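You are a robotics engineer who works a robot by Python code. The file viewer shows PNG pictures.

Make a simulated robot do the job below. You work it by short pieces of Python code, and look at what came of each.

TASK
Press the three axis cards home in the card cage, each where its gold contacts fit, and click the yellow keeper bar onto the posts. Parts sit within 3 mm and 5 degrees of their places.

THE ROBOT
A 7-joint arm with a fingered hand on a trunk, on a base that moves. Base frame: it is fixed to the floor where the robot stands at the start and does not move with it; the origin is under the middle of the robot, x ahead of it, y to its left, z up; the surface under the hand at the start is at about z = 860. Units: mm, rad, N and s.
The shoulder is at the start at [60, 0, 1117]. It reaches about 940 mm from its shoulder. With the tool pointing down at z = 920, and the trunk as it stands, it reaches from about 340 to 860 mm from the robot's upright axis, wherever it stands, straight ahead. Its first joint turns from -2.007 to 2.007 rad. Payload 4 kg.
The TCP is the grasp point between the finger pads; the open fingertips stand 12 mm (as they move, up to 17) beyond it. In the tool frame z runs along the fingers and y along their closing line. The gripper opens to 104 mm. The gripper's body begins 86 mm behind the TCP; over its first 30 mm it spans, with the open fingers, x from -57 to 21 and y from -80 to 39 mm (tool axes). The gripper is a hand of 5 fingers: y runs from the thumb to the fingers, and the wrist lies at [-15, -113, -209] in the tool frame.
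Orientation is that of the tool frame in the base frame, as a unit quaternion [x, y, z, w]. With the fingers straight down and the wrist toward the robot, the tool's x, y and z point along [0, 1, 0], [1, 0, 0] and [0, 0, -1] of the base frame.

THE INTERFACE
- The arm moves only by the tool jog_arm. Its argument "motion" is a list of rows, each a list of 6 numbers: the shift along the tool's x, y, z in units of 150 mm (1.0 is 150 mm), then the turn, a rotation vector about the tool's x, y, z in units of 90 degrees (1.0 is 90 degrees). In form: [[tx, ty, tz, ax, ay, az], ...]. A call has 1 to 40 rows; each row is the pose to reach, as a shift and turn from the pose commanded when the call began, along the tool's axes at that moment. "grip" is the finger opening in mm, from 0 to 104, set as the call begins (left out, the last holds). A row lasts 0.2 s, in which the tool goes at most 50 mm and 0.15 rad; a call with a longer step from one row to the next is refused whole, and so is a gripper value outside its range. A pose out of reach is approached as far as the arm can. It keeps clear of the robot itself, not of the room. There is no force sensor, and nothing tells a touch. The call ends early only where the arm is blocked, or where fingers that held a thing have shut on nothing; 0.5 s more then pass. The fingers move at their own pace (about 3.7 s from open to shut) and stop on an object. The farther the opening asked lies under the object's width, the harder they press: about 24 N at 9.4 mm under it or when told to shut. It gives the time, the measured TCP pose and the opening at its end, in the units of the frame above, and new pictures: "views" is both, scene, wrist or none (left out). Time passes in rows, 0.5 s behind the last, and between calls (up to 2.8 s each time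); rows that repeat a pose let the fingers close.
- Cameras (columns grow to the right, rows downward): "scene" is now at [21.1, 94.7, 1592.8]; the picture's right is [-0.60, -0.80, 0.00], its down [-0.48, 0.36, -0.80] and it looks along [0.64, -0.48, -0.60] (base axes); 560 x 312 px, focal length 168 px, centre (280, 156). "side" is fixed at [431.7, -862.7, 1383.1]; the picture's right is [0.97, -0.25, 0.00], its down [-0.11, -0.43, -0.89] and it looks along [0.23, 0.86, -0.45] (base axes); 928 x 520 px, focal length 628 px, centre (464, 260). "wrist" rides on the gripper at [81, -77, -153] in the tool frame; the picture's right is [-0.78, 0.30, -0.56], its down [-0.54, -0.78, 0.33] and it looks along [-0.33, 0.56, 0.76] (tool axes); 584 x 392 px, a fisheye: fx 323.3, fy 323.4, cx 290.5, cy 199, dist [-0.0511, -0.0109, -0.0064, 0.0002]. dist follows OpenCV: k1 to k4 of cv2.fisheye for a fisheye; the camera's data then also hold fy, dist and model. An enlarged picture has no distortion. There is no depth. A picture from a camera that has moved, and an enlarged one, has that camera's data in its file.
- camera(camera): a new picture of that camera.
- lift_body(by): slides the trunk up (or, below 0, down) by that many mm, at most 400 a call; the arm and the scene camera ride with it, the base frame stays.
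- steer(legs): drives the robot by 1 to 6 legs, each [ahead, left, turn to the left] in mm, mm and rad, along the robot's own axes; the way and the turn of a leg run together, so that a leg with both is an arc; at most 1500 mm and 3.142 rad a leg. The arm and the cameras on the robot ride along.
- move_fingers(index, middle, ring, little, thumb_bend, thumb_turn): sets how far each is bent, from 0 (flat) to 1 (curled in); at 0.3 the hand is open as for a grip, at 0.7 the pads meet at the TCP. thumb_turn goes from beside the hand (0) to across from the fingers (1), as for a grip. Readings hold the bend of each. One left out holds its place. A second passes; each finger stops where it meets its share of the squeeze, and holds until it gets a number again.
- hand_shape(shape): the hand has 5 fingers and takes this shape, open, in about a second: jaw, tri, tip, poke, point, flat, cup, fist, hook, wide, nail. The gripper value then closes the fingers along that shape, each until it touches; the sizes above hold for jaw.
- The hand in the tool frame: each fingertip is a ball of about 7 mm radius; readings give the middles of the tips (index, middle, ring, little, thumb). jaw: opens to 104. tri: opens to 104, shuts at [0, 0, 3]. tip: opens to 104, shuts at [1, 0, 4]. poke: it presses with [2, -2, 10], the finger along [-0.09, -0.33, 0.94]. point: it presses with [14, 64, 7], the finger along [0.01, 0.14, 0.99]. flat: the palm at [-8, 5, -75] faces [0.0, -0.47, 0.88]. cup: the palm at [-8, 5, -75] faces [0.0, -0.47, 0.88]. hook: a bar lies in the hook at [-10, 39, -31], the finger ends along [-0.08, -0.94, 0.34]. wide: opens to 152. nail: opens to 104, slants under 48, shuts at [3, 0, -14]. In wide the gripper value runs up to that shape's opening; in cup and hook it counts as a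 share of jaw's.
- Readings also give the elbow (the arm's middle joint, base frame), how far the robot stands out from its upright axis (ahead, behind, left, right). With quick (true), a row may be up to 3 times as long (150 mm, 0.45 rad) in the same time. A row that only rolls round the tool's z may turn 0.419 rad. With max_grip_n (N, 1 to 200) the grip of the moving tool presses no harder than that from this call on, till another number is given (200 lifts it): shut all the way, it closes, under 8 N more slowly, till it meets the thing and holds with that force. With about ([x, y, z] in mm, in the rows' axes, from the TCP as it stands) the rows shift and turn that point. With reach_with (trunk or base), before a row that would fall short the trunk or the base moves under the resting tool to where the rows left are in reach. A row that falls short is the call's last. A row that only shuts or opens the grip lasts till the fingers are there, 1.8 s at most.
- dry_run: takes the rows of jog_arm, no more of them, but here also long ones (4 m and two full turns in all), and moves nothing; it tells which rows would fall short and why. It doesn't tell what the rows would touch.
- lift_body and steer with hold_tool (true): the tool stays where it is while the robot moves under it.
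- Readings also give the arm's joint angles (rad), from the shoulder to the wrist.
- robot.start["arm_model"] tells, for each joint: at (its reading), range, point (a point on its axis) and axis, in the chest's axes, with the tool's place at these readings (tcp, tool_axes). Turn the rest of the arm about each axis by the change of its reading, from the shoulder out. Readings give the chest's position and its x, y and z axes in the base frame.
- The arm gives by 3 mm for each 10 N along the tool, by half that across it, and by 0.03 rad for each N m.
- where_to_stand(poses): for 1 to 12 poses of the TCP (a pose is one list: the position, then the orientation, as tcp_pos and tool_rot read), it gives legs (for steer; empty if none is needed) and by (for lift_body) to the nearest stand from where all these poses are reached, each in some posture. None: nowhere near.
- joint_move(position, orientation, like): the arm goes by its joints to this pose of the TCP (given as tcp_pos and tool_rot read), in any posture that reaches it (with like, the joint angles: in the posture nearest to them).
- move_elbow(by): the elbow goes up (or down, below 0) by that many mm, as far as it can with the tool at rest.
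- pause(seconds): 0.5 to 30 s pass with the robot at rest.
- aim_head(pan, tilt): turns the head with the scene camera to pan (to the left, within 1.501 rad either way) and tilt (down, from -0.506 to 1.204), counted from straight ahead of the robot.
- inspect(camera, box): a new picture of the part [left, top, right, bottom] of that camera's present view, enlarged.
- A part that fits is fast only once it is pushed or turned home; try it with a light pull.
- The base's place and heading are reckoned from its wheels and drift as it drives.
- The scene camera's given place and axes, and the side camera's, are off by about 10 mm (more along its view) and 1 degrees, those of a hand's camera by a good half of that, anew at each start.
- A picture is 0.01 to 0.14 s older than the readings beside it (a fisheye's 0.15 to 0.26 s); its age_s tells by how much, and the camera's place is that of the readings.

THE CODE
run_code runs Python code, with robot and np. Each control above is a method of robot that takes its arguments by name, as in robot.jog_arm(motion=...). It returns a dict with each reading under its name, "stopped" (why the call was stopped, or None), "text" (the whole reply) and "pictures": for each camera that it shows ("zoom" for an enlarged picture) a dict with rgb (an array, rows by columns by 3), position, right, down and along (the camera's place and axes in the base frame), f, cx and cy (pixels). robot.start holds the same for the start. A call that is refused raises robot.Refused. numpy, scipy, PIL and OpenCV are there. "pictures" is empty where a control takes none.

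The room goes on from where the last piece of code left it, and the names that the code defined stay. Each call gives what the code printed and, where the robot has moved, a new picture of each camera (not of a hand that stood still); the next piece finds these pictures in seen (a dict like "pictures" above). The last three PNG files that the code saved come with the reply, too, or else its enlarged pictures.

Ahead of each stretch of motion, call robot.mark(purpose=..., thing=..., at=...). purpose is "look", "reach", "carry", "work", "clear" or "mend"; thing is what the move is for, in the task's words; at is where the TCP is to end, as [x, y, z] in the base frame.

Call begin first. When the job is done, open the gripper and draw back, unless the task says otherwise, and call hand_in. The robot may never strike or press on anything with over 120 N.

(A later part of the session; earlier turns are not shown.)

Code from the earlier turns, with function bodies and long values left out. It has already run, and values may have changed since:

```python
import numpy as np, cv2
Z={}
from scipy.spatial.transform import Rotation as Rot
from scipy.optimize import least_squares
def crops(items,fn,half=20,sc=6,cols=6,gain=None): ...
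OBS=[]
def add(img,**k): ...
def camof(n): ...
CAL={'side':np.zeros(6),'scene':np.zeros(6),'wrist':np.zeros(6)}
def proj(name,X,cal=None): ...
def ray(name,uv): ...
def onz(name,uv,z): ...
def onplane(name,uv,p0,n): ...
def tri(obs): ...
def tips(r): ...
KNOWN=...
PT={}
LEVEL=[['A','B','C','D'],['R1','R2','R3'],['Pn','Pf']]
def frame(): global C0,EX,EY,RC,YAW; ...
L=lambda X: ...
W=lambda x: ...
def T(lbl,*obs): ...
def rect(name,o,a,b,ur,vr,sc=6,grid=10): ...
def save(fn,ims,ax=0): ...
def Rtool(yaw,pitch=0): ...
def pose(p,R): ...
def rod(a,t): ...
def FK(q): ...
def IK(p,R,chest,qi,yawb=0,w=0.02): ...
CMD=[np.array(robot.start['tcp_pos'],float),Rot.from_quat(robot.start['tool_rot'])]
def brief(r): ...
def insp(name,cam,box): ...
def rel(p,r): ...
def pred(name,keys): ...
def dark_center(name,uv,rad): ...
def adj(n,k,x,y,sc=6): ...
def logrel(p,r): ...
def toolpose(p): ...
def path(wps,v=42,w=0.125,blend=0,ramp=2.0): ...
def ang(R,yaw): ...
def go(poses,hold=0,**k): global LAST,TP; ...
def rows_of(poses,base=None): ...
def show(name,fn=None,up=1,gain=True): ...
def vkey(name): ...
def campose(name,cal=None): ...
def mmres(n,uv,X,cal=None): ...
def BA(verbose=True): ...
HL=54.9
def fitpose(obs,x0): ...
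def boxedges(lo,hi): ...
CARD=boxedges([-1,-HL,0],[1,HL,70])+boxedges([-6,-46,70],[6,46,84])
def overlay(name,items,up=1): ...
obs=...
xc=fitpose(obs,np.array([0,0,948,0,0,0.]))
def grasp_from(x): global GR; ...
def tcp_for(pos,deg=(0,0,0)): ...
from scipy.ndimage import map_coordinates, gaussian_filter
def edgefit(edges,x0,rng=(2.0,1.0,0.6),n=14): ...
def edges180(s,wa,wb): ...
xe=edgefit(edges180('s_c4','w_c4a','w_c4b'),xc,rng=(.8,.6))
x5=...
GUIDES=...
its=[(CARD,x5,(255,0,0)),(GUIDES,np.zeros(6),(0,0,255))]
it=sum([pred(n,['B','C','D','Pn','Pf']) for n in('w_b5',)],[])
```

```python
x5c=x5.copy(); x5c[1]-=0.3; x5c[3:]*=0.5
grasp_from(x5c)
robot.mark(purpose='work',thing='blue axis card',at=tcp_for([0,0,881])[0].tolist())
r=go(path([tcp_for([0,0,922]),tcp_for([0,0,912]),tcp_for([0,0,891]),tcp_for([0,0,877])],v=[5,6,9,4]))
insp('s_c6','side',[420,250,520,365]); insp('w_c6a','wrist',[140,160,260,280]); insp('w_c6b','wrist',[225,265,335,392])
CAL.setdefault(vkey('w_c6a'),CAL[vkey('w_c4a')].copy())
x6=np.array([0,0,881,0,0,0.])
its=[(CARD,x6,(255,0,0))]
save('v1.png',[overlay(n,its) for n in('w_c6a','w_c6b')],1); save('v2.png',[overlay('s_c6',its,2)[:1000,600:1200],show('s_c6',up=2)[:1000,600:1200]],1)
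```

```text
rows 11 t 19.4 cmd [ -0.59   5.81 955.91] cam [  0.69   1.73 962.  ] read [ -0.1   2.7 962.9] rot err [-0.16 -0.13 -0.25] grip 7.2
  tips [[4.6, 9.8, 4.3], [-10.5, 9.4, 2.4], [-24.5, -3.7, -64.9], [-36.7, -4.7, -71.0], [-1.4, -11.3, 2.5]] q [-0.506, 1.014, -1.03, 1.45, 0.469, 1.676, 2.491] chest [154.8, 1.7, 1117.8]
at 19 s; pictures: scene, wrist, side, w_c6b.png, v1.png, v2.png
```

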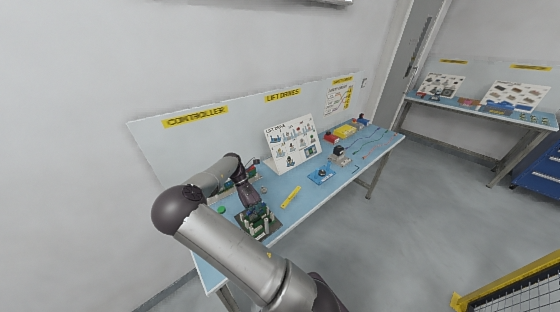

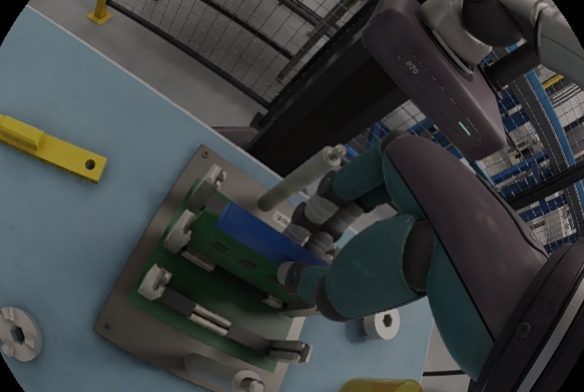

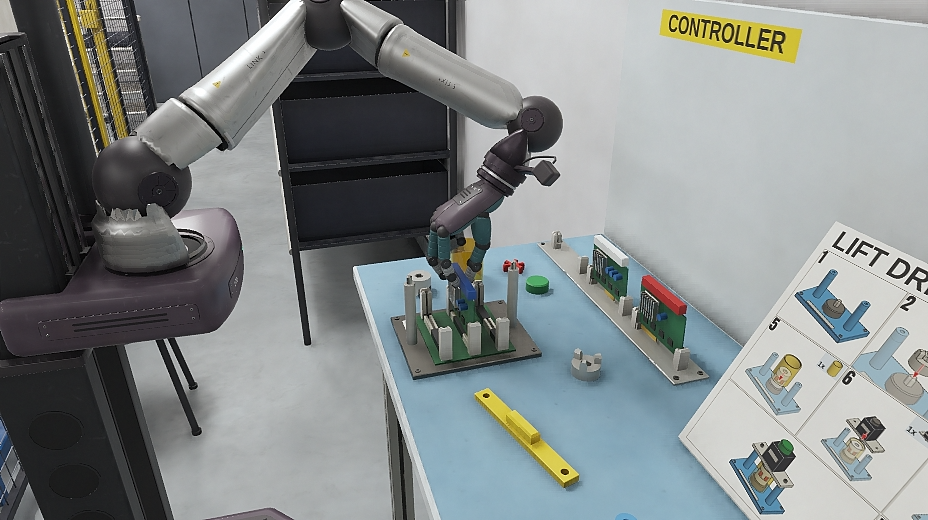

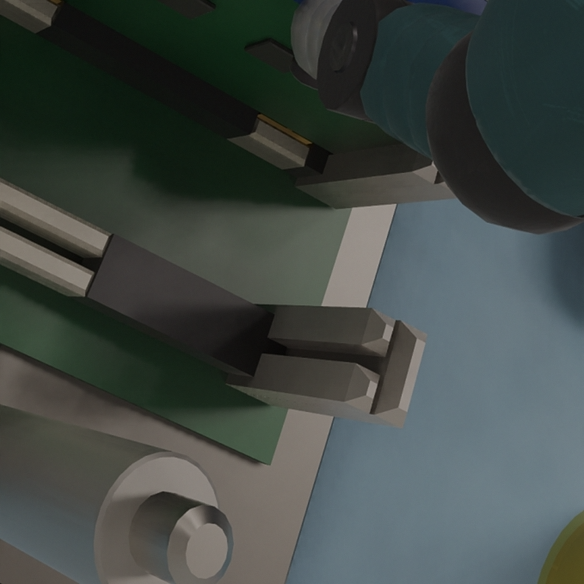

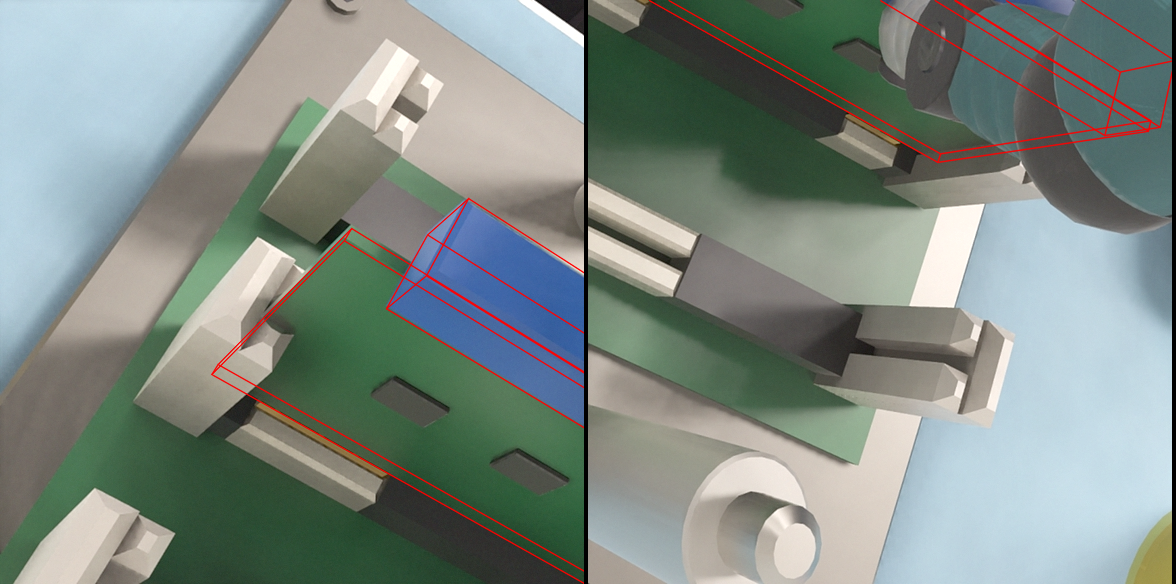

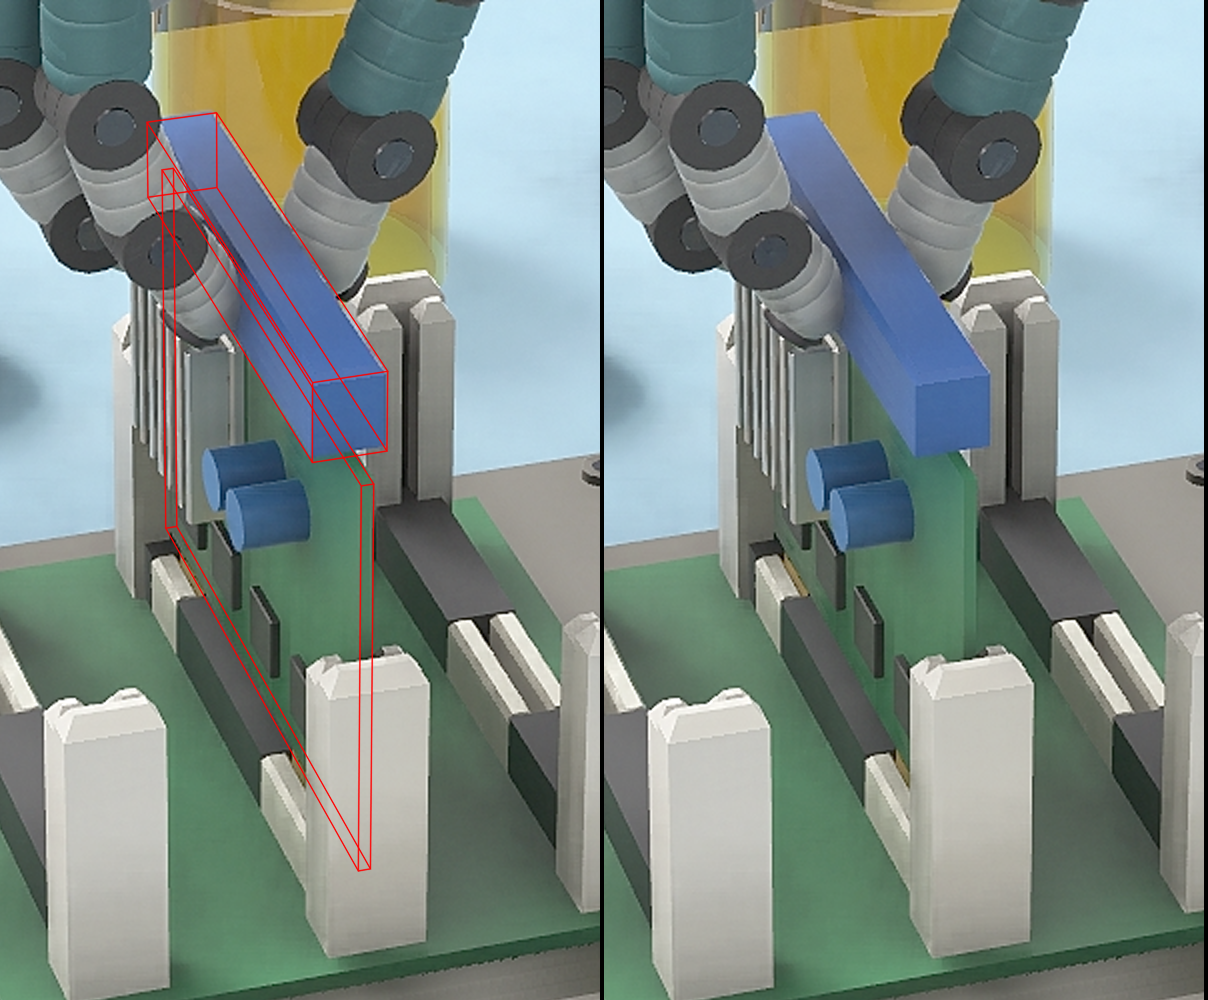

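```python
def shift(a,b,X,half=18):
    u,v=proj(a,W(X)).round().astype(int); A=Z[a]['rgb'].astype(np.float32);B=Z[b]['rgb'].astype(np.float32); m=25
    t=A[v-half:v+half,u-half:u+half]; s=B[v-half-m:v+half+m,u-half-m:u+half+m]
    c=cv2.matchTemplate(cv2.resize(s,None,fx=4,fy=4,interpolation=cv2.INTER_CUBIC),cv2.resize(t,None,fx=4,fy=4,interpolation=cv2.INTER_CUBIC),cv2.TM_CCOEFF_NORMED)
    _,q,_,l=cv2.minMaxLoc(c); k=np.linalg.norm(proj(a,W(X))-proj(a,W(X)+[0,0,1]))
    return dict(right=round((l[0]/4-m)/k,2),up=round(-(l[1]/4-m)/k,2),q=round(q,2))
r=go(path([tcp_for([0,0,872.5])],v=2.5,ramp=1))
insp('s_c7','side',[420,250,520,365]); print(shift('s_c6','s_c7',[0,-46,77],24),shift('s_c6','s_c7',[-8,-20,48]))
insp('w_c7a','wrist',[140,160,260,280])
save('v1.png',[show('w_c6a'),show('w_c7a')],1); save('v2.png',[show(n,up=2)[:1000,600:1200] for n in('s_c6','s_c7')],1)
```

```text
rows 3 t 20.5 cmd [ -0.59   5.81 951.41] cam [ -0.03   3.19 961.2 ] read [ -0.    4.  961.4] rot err [-0.01 -0.13 -0.34] grip 6.6
  tips [[7.1, 10.3, 3.2], [-10.5, 9.4, 2.4], [-24.5, -3.7, -64.9], [-36.7, -4.7, -71.0], [-0.7, -10.1, 2.8]] q [-0.503, 1.018, -1.028, 1.445, 0.471, 1.677, 2.492] chest [154.8, 1.9, 1116.7]
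Traceback (most recent call last):
  File "code26", line 9, in <module>
    insp('s_c7','side',[420,250,520,365]); print(shift('s_c6','s_c7',[0,-46,77],24),shift('s_c6','s_c7',[-8,-20,48]))
                                                 ~~~~~^^^^^^^^^^^^^^^^^^^^^^^^^^^^^
  File "code26", line 5, in shift
    c=cv2.matchTemplate(cv2.resize(s,None,fx=4,fy=4,interpolation=cv2.INTER_CUBIC),cv2.resize(t,None,fx=4,fy=4,interpolation=cv2.INTER_CUBIC),cv2.TM_CCOEFF_NORMED)
                        ~~~~~~~~~~^^^^^^^^^^^^^^^^^^^^^^^^^^^^^^^^^^^^^^^^^^^^^^^^
cv2.error: OpenCV(4.12.0) /io/opencv/modules/imgproc/src/resize.cpp:4208: error: (-215:Assertion failed) !ssize.empty() in function 'resize'
at 20 s; pictures: scene, wrist, side, s_c7.png
```

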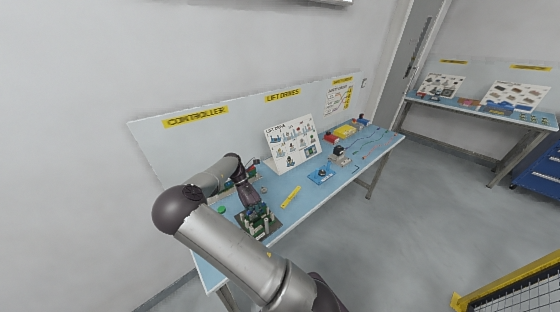

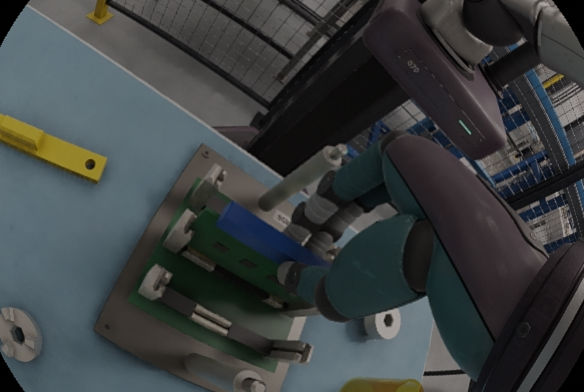

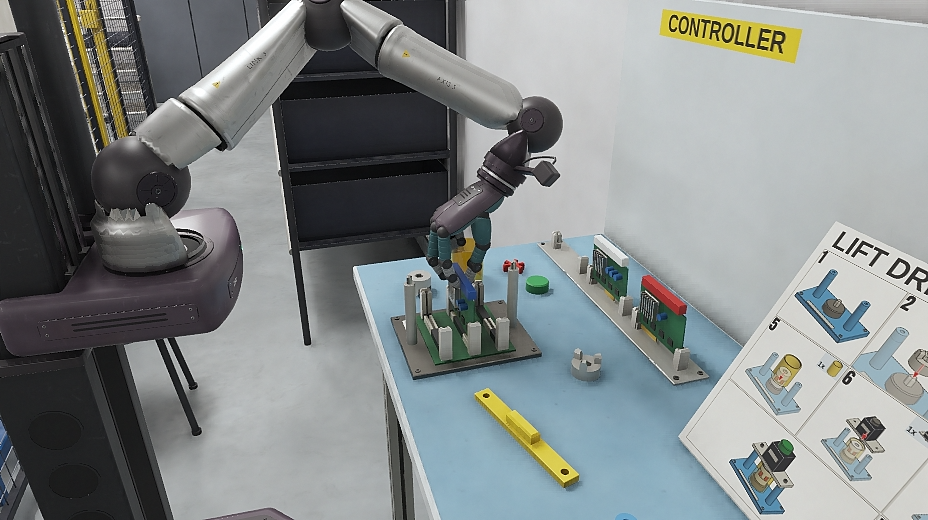

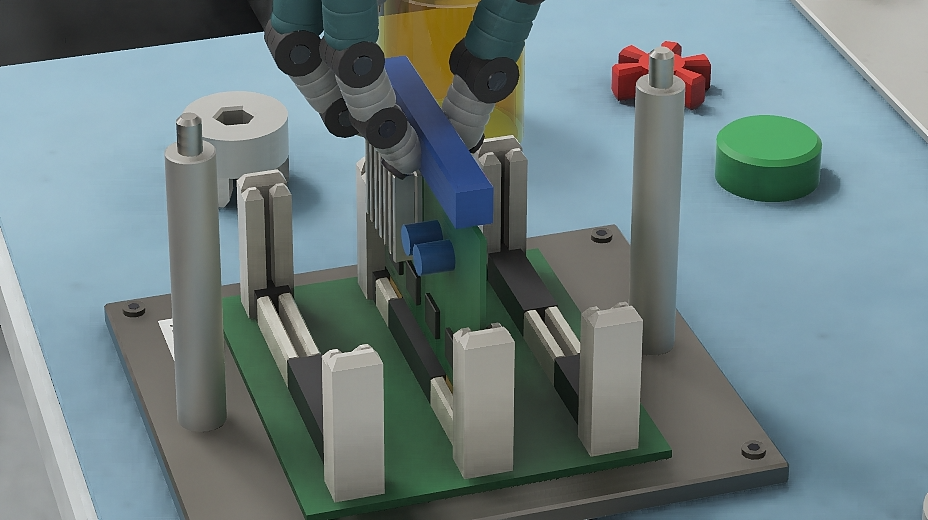

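```python
print(shift('s_c6','s_c7',[0,-46,958],24),shift('s_c6','s_c7',[-8,-20,929]))
r=go(path([tcp_for([0,0,883.8])],v=5,ramp=1))
insp('s_c8','side',[420,250,520,365]); print(shift('s_c7','s_c8',[0,-46,958],24),shift('s_c7','s_c8',[-8,-20,929]))
insp('w_c8a','wrist',[140,160,260,280])
save('v1.png',[show('w_c6a'),show('w_c8a')],1); save('v2.png',[show(n,up=2)[:1000,600:1200] for n in('s_c7','s_c8')],1)
```

```text
{'right': np.float64(0.0), 'up': np.float64(-0.09), 'q': 0.99} {'right': np.float64(0.0), 'up': np.float64(-0.0), 'q': 0.99}
rows 4 t 21.5 cmd [ -0.59   5.81 962.71] cam [  0.47   3.88 963.12] read [  0.2   4.9 963.4] rot err [ 0.09  0.06 -0.21] grip 6.1
  tips [[7.1, 10.3, 3.2], [-10.5, 9.4, 2.4], [-24.5, -3.7, -64.9], [-36.7, -4.7, -71.0], [0.7, -11.0, 2.6]] q [-0.506, 1.011, -1.03, 1.449, 0.468, 1.681, 2.492] chest [155.2, 1.3, 1114.9]
{'right': np.float64(0.0), 'up': np.float64(-0.0), 'q': 0.99} {'right': np.float64(0.0), 'up': np.float64(-0.0), 'q': 1.0}
at 21 s; pictures: scene, wrist, side, w_c8a.png, v1.png, v2.png
```

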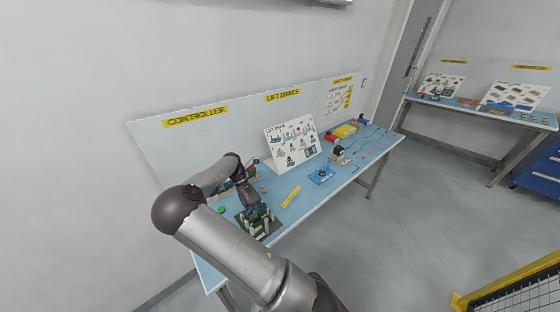

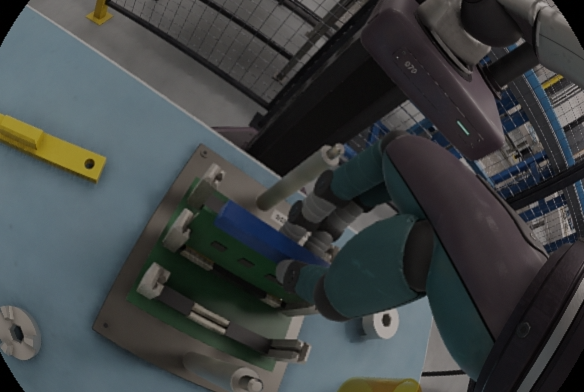

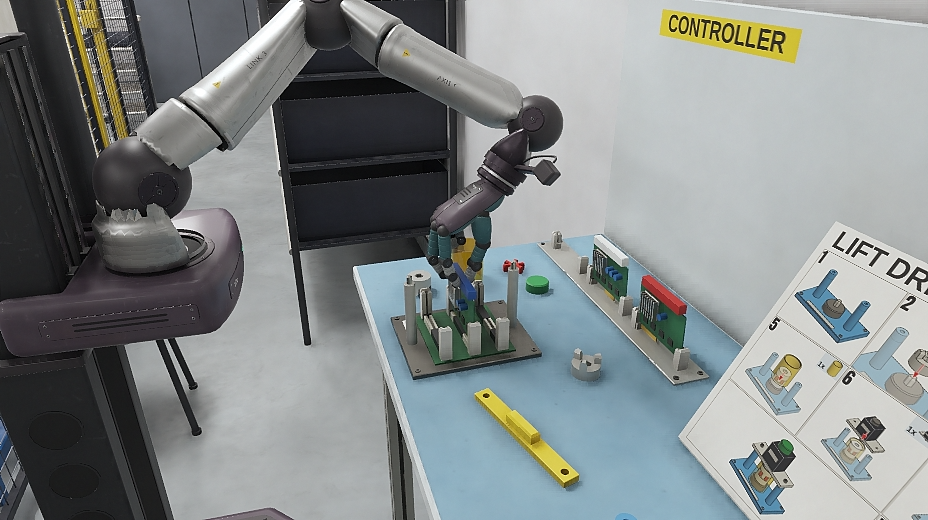

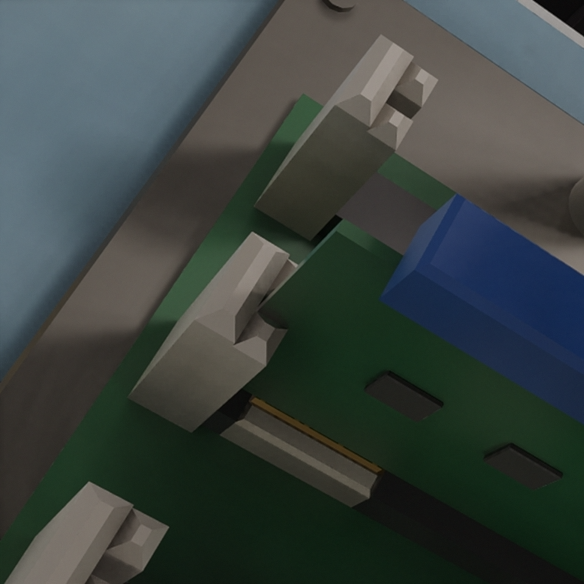

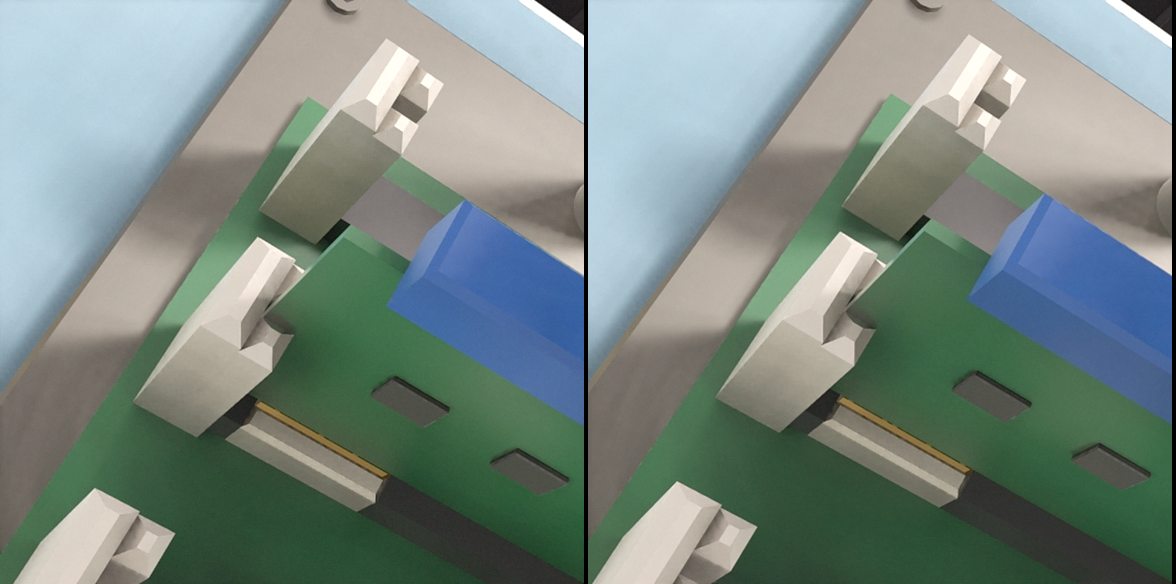

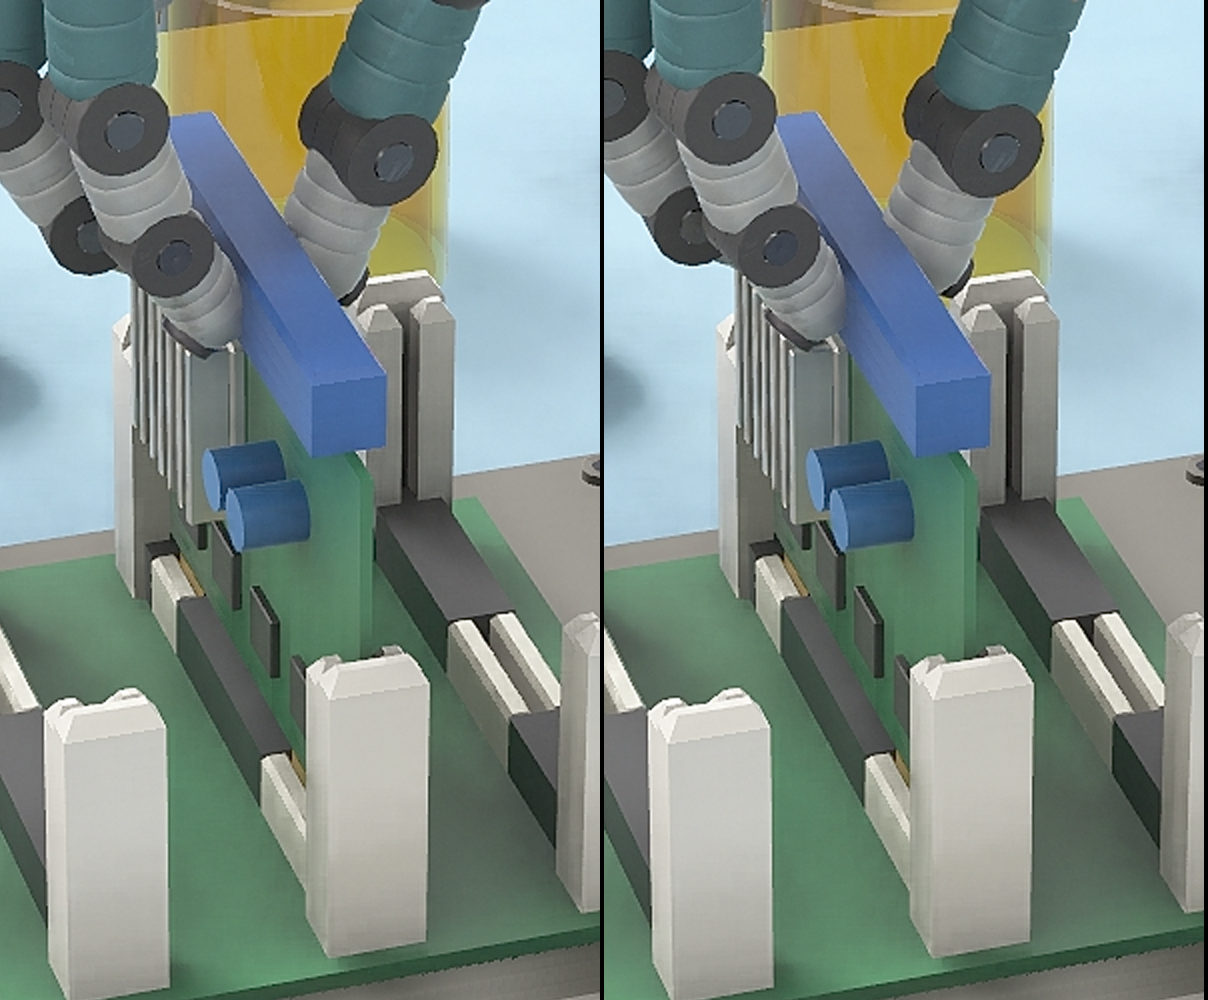

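```python
for lbl,uv,y in(('index DIP',(386,129),-11),('DIP left',(365,129),-11),('DIP bottom',(386,151),-11),('index PIP',(362,65),-11),('PIP left',(340,65),-11),('thumb IP',(497,80),-6),('IP right',(519,80),-6),('index nail',(395,172),-4),('index ball',(402,154),-4),('thumb nail',(480,143),2)):
    print(lbl,L(onplane('s_c7',uv,W([0,y,0]),EY)).round(1))
```

```text
index DIP [-17.9 -11.  970.3]
DIP left [-24.7 -11.  971.3]
DIP bottom [-18.  -11.  962.5]
index PIP [-25.4 -11.  993.8]
PIP left [-32.4 -11.  994.8]
thumb IP [ 20.1  -6.  979.3]
IP right [ 27.4  -6.  978.2]
index nail [-13.1  -4.  950.5]
index ball [-10.7  -4.  956.6]
thumb nail [ 17.2   2.  953.1]
at 21 s; pictures: none, as the robot has not moved
```

```python
p,R=tcp_for([0,0,882.5])
robot.mark(purpose='clear',thing='blue axis card',at=(p+[0,0,45]).tolist())
r=go([tuple(CMD)],grip=32)
ps=path([(p+[0,0,45],R),(W([10,5,1055]),Rtool(YAW-np.pi*.9)),(W([120,25,1065]),Rtool(YAW-np.pi*.5)),(W([255,20,1040]),Rtool(YAW-np.pi*.06)),(W([262.5,20,995]),Rtool(YAW)),(W([263.4,20,957]),Rtool(YAW))],v=[22,40,40,40,30,16],w=0.135)
dr=robot.dry_run(motion=rows_of(ps)); print(len(ps),dr['text'])
if 'every row is in reach' in dr['text'] and r['grip_width']>25:
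    robot.mark(purpose='reach',thing='white axis card',at=ps[-1][0].tolist())
    r=go(ps)
    insp('s_c9','side',[420,250,520,365]); print(shift('s_c7','s_c9',[0,-46,958],24))
    insp('s_w1','side',[550,200,670,320]); insp('w_w1','wrist',[110,140,360,330])
```

```text
rows 1 t 23.0 cmd [ -0.59   5.81 962.71] cam [ -0.38   5.1  964.23] read [  0.    5.8 964.1] rot err [ 0.15  0.09 -0.18] grip 32.3
  tips [[7.9, 23.2, 3.9], [-9.0, 23.0, 3.9], [-25.0, -7.6, -56.2], [-35.5, -8.5, -62.9], [0.1, -24.0, 3.5]] q [-0.508, 1.009, -1.03, 1.45, 0.468, 1.682, 2.492] chest [156.2, 1.0, 1116.0]
30 every row is in reach
fingertips at the last pose, as now bent (base frame): [[908.0, -44.0, 954.0], [909.0, -61.0, 954.0], [879.0, -78.0, 1014.0], [879.0, -89.0, 1021.0], [861.0, -54.0, 955.0]]
rows 30 t 29.6 cmd [263.4  20.  957. ] cam [263.99  16.06 959.3 ] read [263.6  17.3 958.6] rot err [-0.05  0.26  0.05] grip 32.3
  tips [[7.9, 23.2, 3.9], [-9.0, 23.0, 3.9], [-25.1, -6.7, -54.3], [-36.0, -9.3, -62.1], [0.1, -24.0, 3.5]] q [0.204, 0.846, 0.113, 1.265, 0.094, 0.401, -0.278] chest [156.2, 0.1, 1117.4]
{'right': np.float64(0.0), 'up': np.float64(-0.0), 'q': 0.91}
at 30 s; pictures: scene, wrist, side, s_c9.png, s_w1.png, w_w1.png
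```

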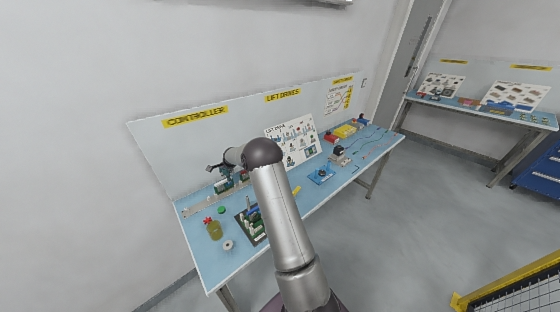

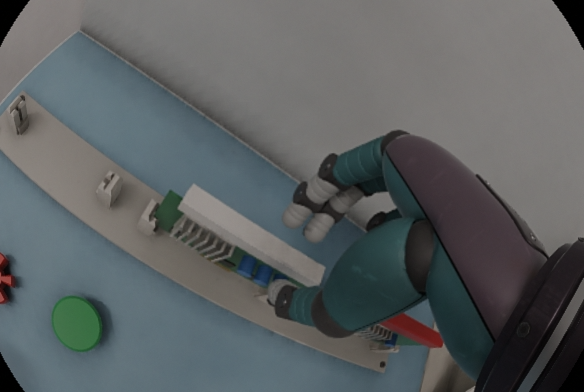

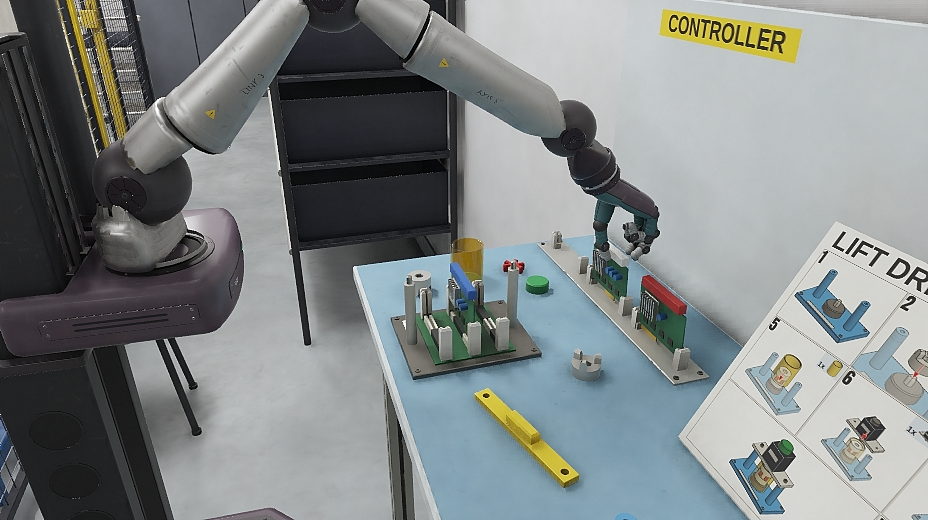

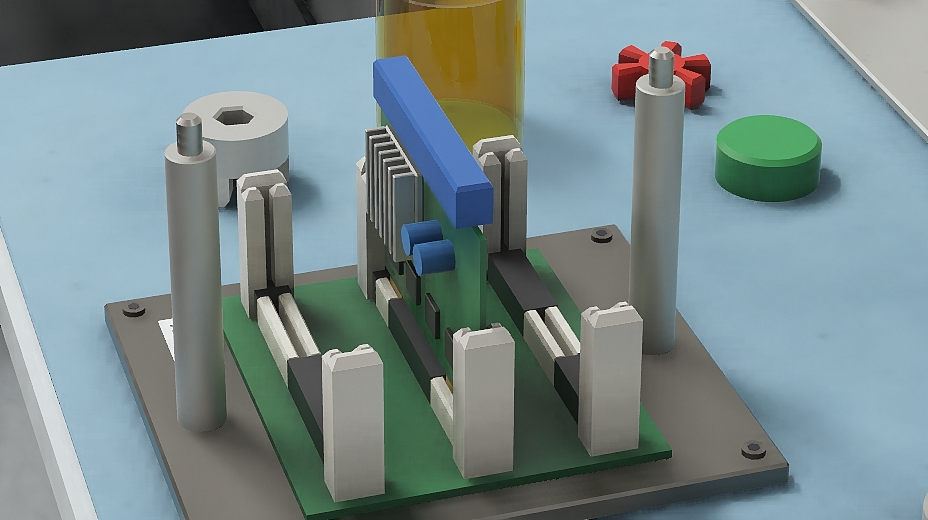

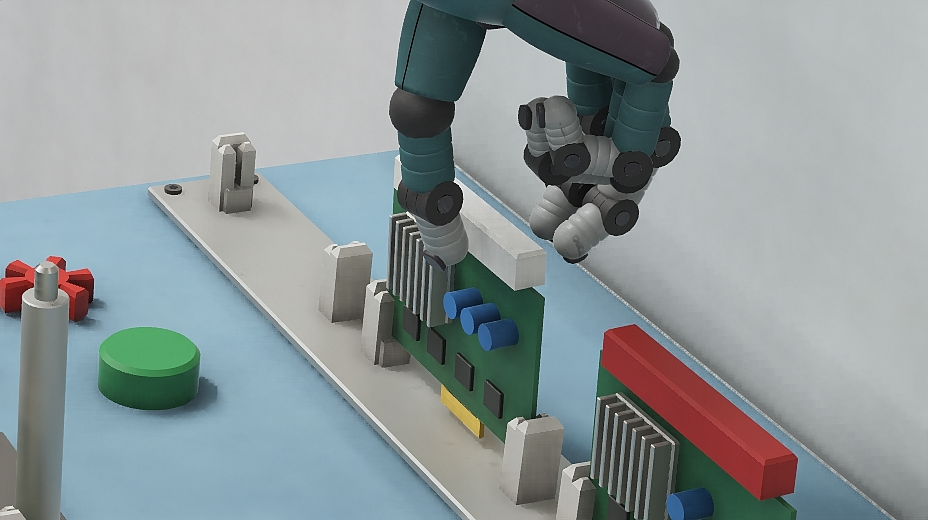

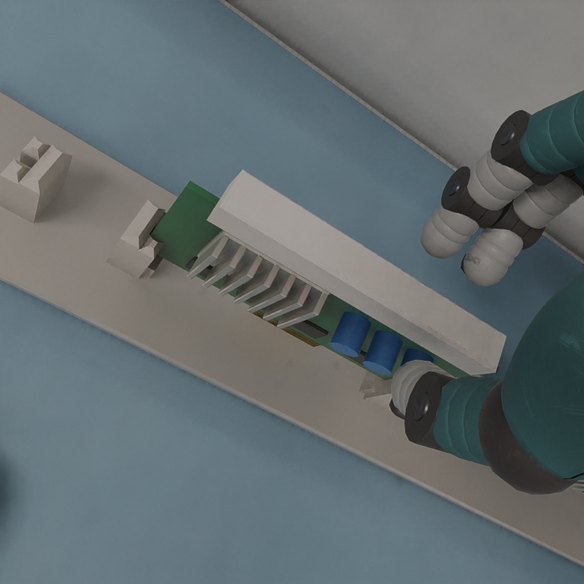

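```python
CMD[0]=CMD[0]+RC@np.array([0,-2.5,2.0])   # book-keeping: the measured offset of the commanded pose
g=(W([263.8,20,957]),Rtool(YAW))
r=go([g]*5,grip=0)
insp('s_w2','side',[550,200,670,320])
if 3<r['grip_width']<9:
    ps=path([(g[0]+[0,0,38],g[1]),(g[0]+[0,0,75],g[1]),(W([200,10,1092]),g[1]),(W([42,-21,1092]),g[1]),(W([40.5,-20,1020]),g[1])],v=[16,30,40,40,25])
    dr=robot.dry_run(motion=rows_of(ps)); print(len(ps),dr['text']); print(np.array([L(p) for p,_ in ps]).round())
    if 'every row is in reach' in dr['text']:
        robot.mark(purpose='carry',thing='white axis card',at=W([41,-20,970]).tolist())
        r=go(ps)
        insp('s_d1','side',[450,225,550,345]); insp('w_d1','wrist',[100,150,360,392])
```

```text
rows 5 t 31.2 cmd [263.8  20.  957. ] cam [264.44  19.15 957.54] read [263.1  21.2 956.5] rot err [ 0.03  0.17 -0.06] grip 5.8
  tips [[6.8, 7.4, 5.0], [-8.1, 8.8, 3.7], [-25.0, -6.5, -58.0], [-36.9, -7.5, -63.8], [-1.3, -13.0, 2.6]] q [0.195, 0.85, 0.108, 1.267, 0.094, 0.394, -0.271] chest [156.3, 0.1, 1117.4]
15 every row is in reach
fingertips at the last pose, as now bent (base frame): [[672.0, -94.0, 1014.0], [674.0, -110.0, 1016.0], [658.0, -126.0, 1076.0], [658.0, -137.0, 1082.0], [651.0, -103.0, 1015.0]]
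[[ 264.   20.  961.]
 [ 264.   20.  973.]
 [ 264.   20.  990.]
 [ 263.   20. 1012.]
 [ 251.   18. 1040.]
 [ 227.   14. 1067.]
 [ 195.    9. 1086.]
 [ 159.    2. 1092.]
 [ 121.   -6. 1092.]
 [  83.  -13. 1092.]
 [  53.  -19. 1086.]
 [  42.  -21. 1069.]
 [  41.  -20. 1044.]
 [  41.  -20. 1026.]
 [  41.  -20. 1020.]]
rows 15 t 35.5 cmd [  40.5  -20.  1020. ] cam [  41.61  -20.11 1017.56] read [  42.1  -19.8 1018.7] rot err [-0.1   0.21  0.11] grip 2.6
  tips [[7.6, 7.4, 3.9], [-9.1, 7.8, 4.6], [-24.5, -4.7, -65.9], [-36.4, -5.9, -70.8], [1.0, -13.2, 2.6]] q [0.63, 0.279, 0.318, 2.007, 0.511, 0.304, -0.843] chest [155.3, 0.2, 1116.2]
at 35 s; pictures: scene, wrist, side, s_w2.png, s_d1.png, w_d1.png
```

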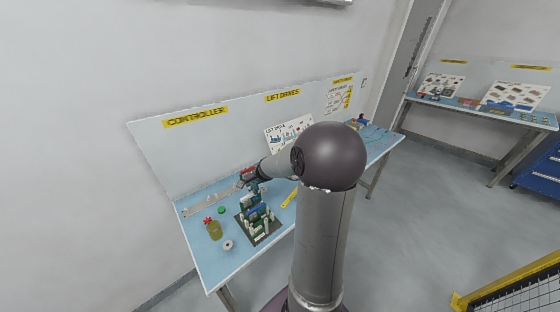

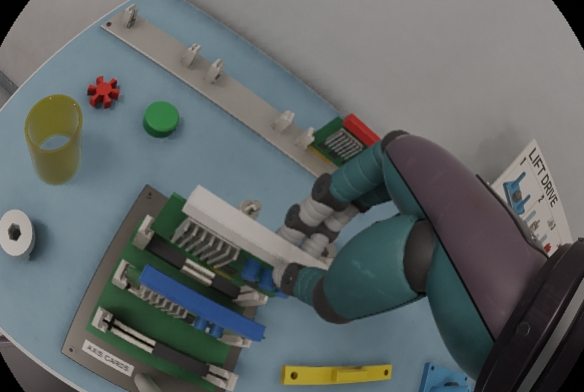

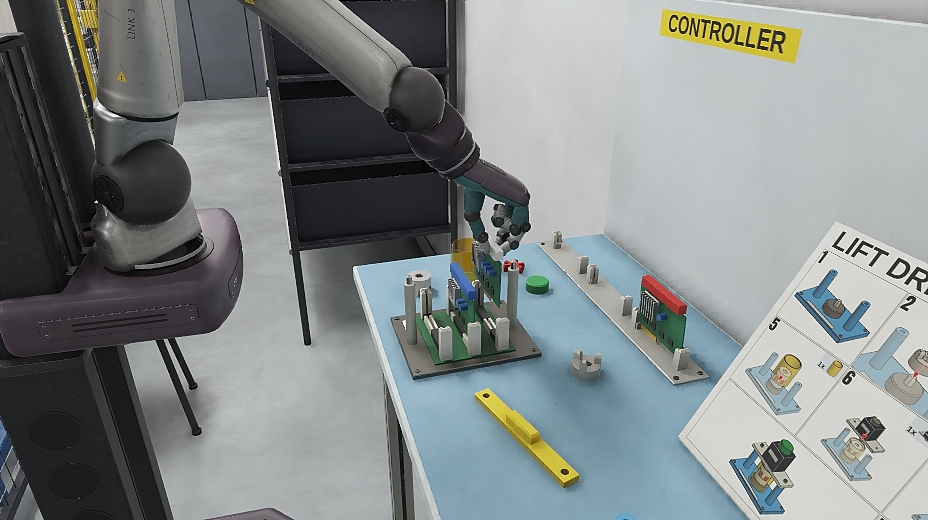

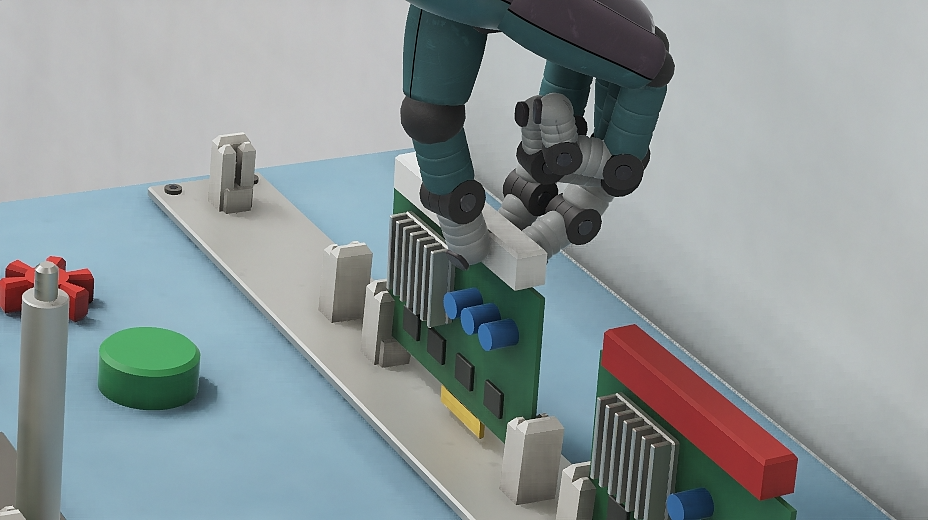

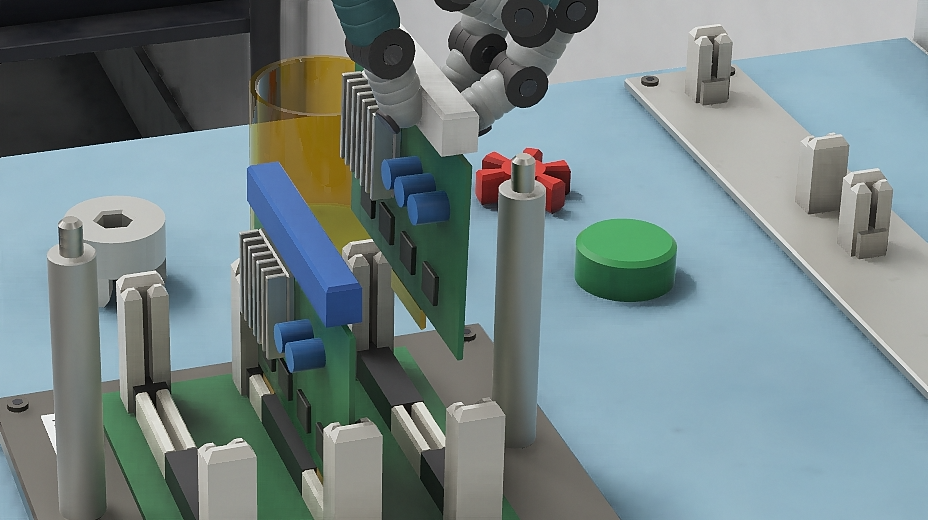

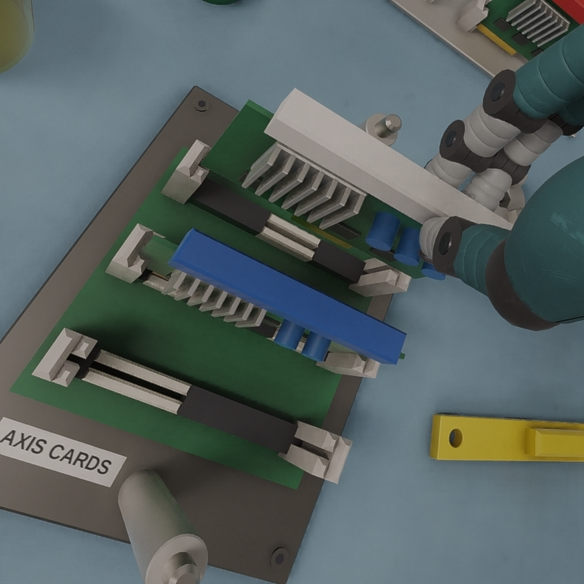

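```python
insp('w_d1a','wrist',[125,170,235,280]); insp('w_d1b','wrist',[225,195,345,320]); insp('w_d1c','wrist',[50,320,110,380])
it=pred('w_d1',['D','H1'])+pred('w_d1a',['B'])+pred('w_d1b',['Pf'])+pred('w_d1c',['A']); d={(n,k):uv for n,uv,k in it}
crops(it,'c1.png',half=40,sc=3,cols=5)
save('v1.png',[show('w_d1a'),show('w_d1b')],1); save('v2.png',[show('s_d1',up=2)[:900,600:1200]])
```

```text
at 35 s; pictures: c1.png, v1.png, v2.png
```

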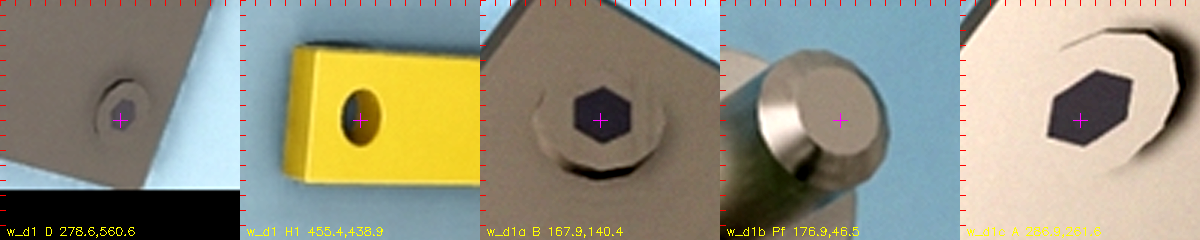

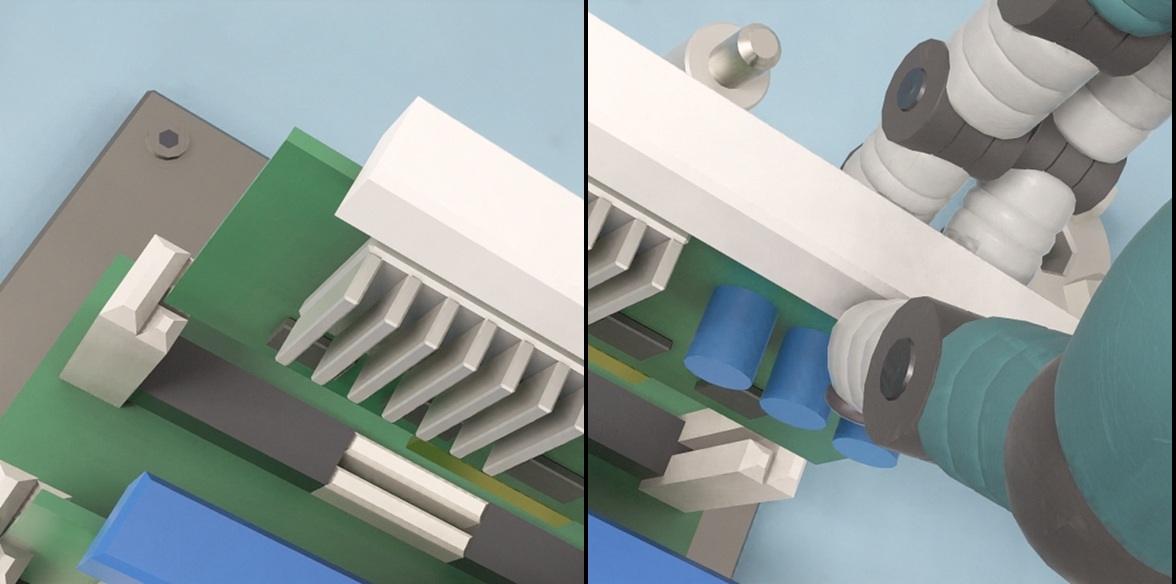

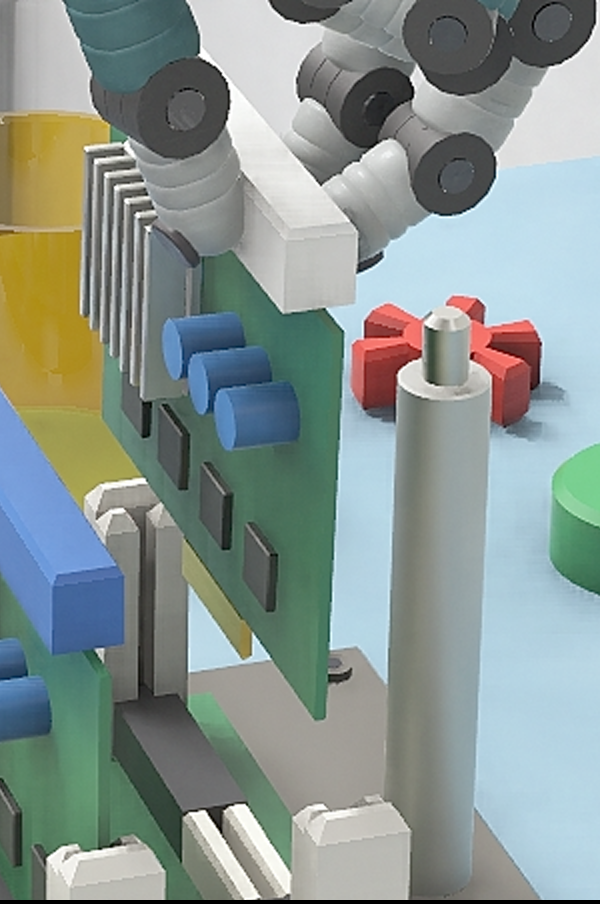

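```python
def register(ob,prior=None):
    k=vkey(ob[0][0]); pr=np.zeros(6) if prior is None else prior
    def f(c):
        cal=dict(CAL);cal[k]=c
        return np.concatenate([mmres(n,np.array(uv),PT[p],cal)/.12 for n,uv,p in ob]+[(c-pr)[:3]/1.2,(c-pr)[3:]/.003])
    s=least_squares(f,pr,x_scale=[1]*3+[.003]*3); CAL[k]=s.x; print('view',s.x[:3].round(2),np.degrees(s.x[3:]).round(2),(s.fun[:-6]*.12).round(2))
def ob_(n,k,x,y,sc=3): u,v=d[(n,k)]; return (n,(u+x/sc,v+y/sc),k)
register([ob_('w_d1','D',3,-6),ob_('w_d1','H1',2,-3),ob_('w_d1a','B',3,-6),ob_('w_d1b','Pf',-3,-4),ob_('w_d1c','A',10,-12)])
S=lambda x,y:((x+600+.5)/2-.5,(y+.5)/2-.5)
obs=[('w_d1a',(335,214),[-5.8,45.7,70]),('w_d1a',(297,127),[1,HL,70]),('w_d1a',(167,301),[-1,HL,0]),('w_d1a',(418,97),[5,45,83.7]),('w_d1b',(817-588,464),[-1,-HL,0]),
('s_d1',S(283,314),[-5.8,-45.7,70]),('s_d1',S(355,302),[5.8,-45.7,70]),('s_d1',S(343,330),[1,-HL,70]),('s_d1',S(315,720),[-1,-HL,0]),('s_d1',S(103,415),[-1,HL,0])]
xc=fitpose(obs,np.array([42,0,938,0,0,0.]))
def edges0(s,wa,wb):
    return [(wa,[-1,52,0],[-1,35,0]),(wa,[1,HL,4],[1,HL,68]),(wa,[1,54,70],[1,48,70]),(wa,[5,43,83.7],[5,25,83.7]),(wb,[5,10,83.7],[5,-5,83.7]),(wb,[-1,-30,0],[-1,-53,0]),(wb,[-1,-HL,1],[-1,-HL,7]),
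     (s,[1,-HL,3],[1,-HL,67]),(s,[-1,-52,0],[-1,-25,0]),(s,[-1,15,0],[-1,52,0]),(s,[5.8,-45.7,71],[5.8,-45.7,82]),(s,[-1,HL,1],[-1,HL,10])]
xe=edgefit(edges0('s_d1','w_d1a','w_d1b'),xc,rng=(.8,.6))
its=[(CARD,xe,(255,0,0))]
save('v1.png',[overlay(n,its) for n in('w_d1a','w_d1b')],1); save('v2.png',[overlay('s_d1',its,2)[:900,600:1200]])
```

```text
view [ 0.85 -0.11  0.09] [-0.12 -0.19  0.05] [-0.14  0.1  -0.05 -0.12  0.07  0.05  0.06 -0.12  0.07  0.08]
pts: pos [ 36.52   0.49 937.34] deg [0.04 0.85 0.3 ] res [0.3 0.2 0.5 0.9 0.1 0.6 0.4 0.2 0.  0.6]
edges: pos [ 36.22   0.6  937.54] deg [0.23 1.14 0.46] n 162 / 168 med 0.05
   [(9, 0.07), (13, -0.08), (14, -0.09), (14, 0.07), (14, -0.0), (14, -0.0), (14, 0.03), (14, 0.12), (14, -0.05), (14, 0.07), (14, -0.11), (14, -0.01)]
at 35 s; pictures: v1.png, v2.png
```

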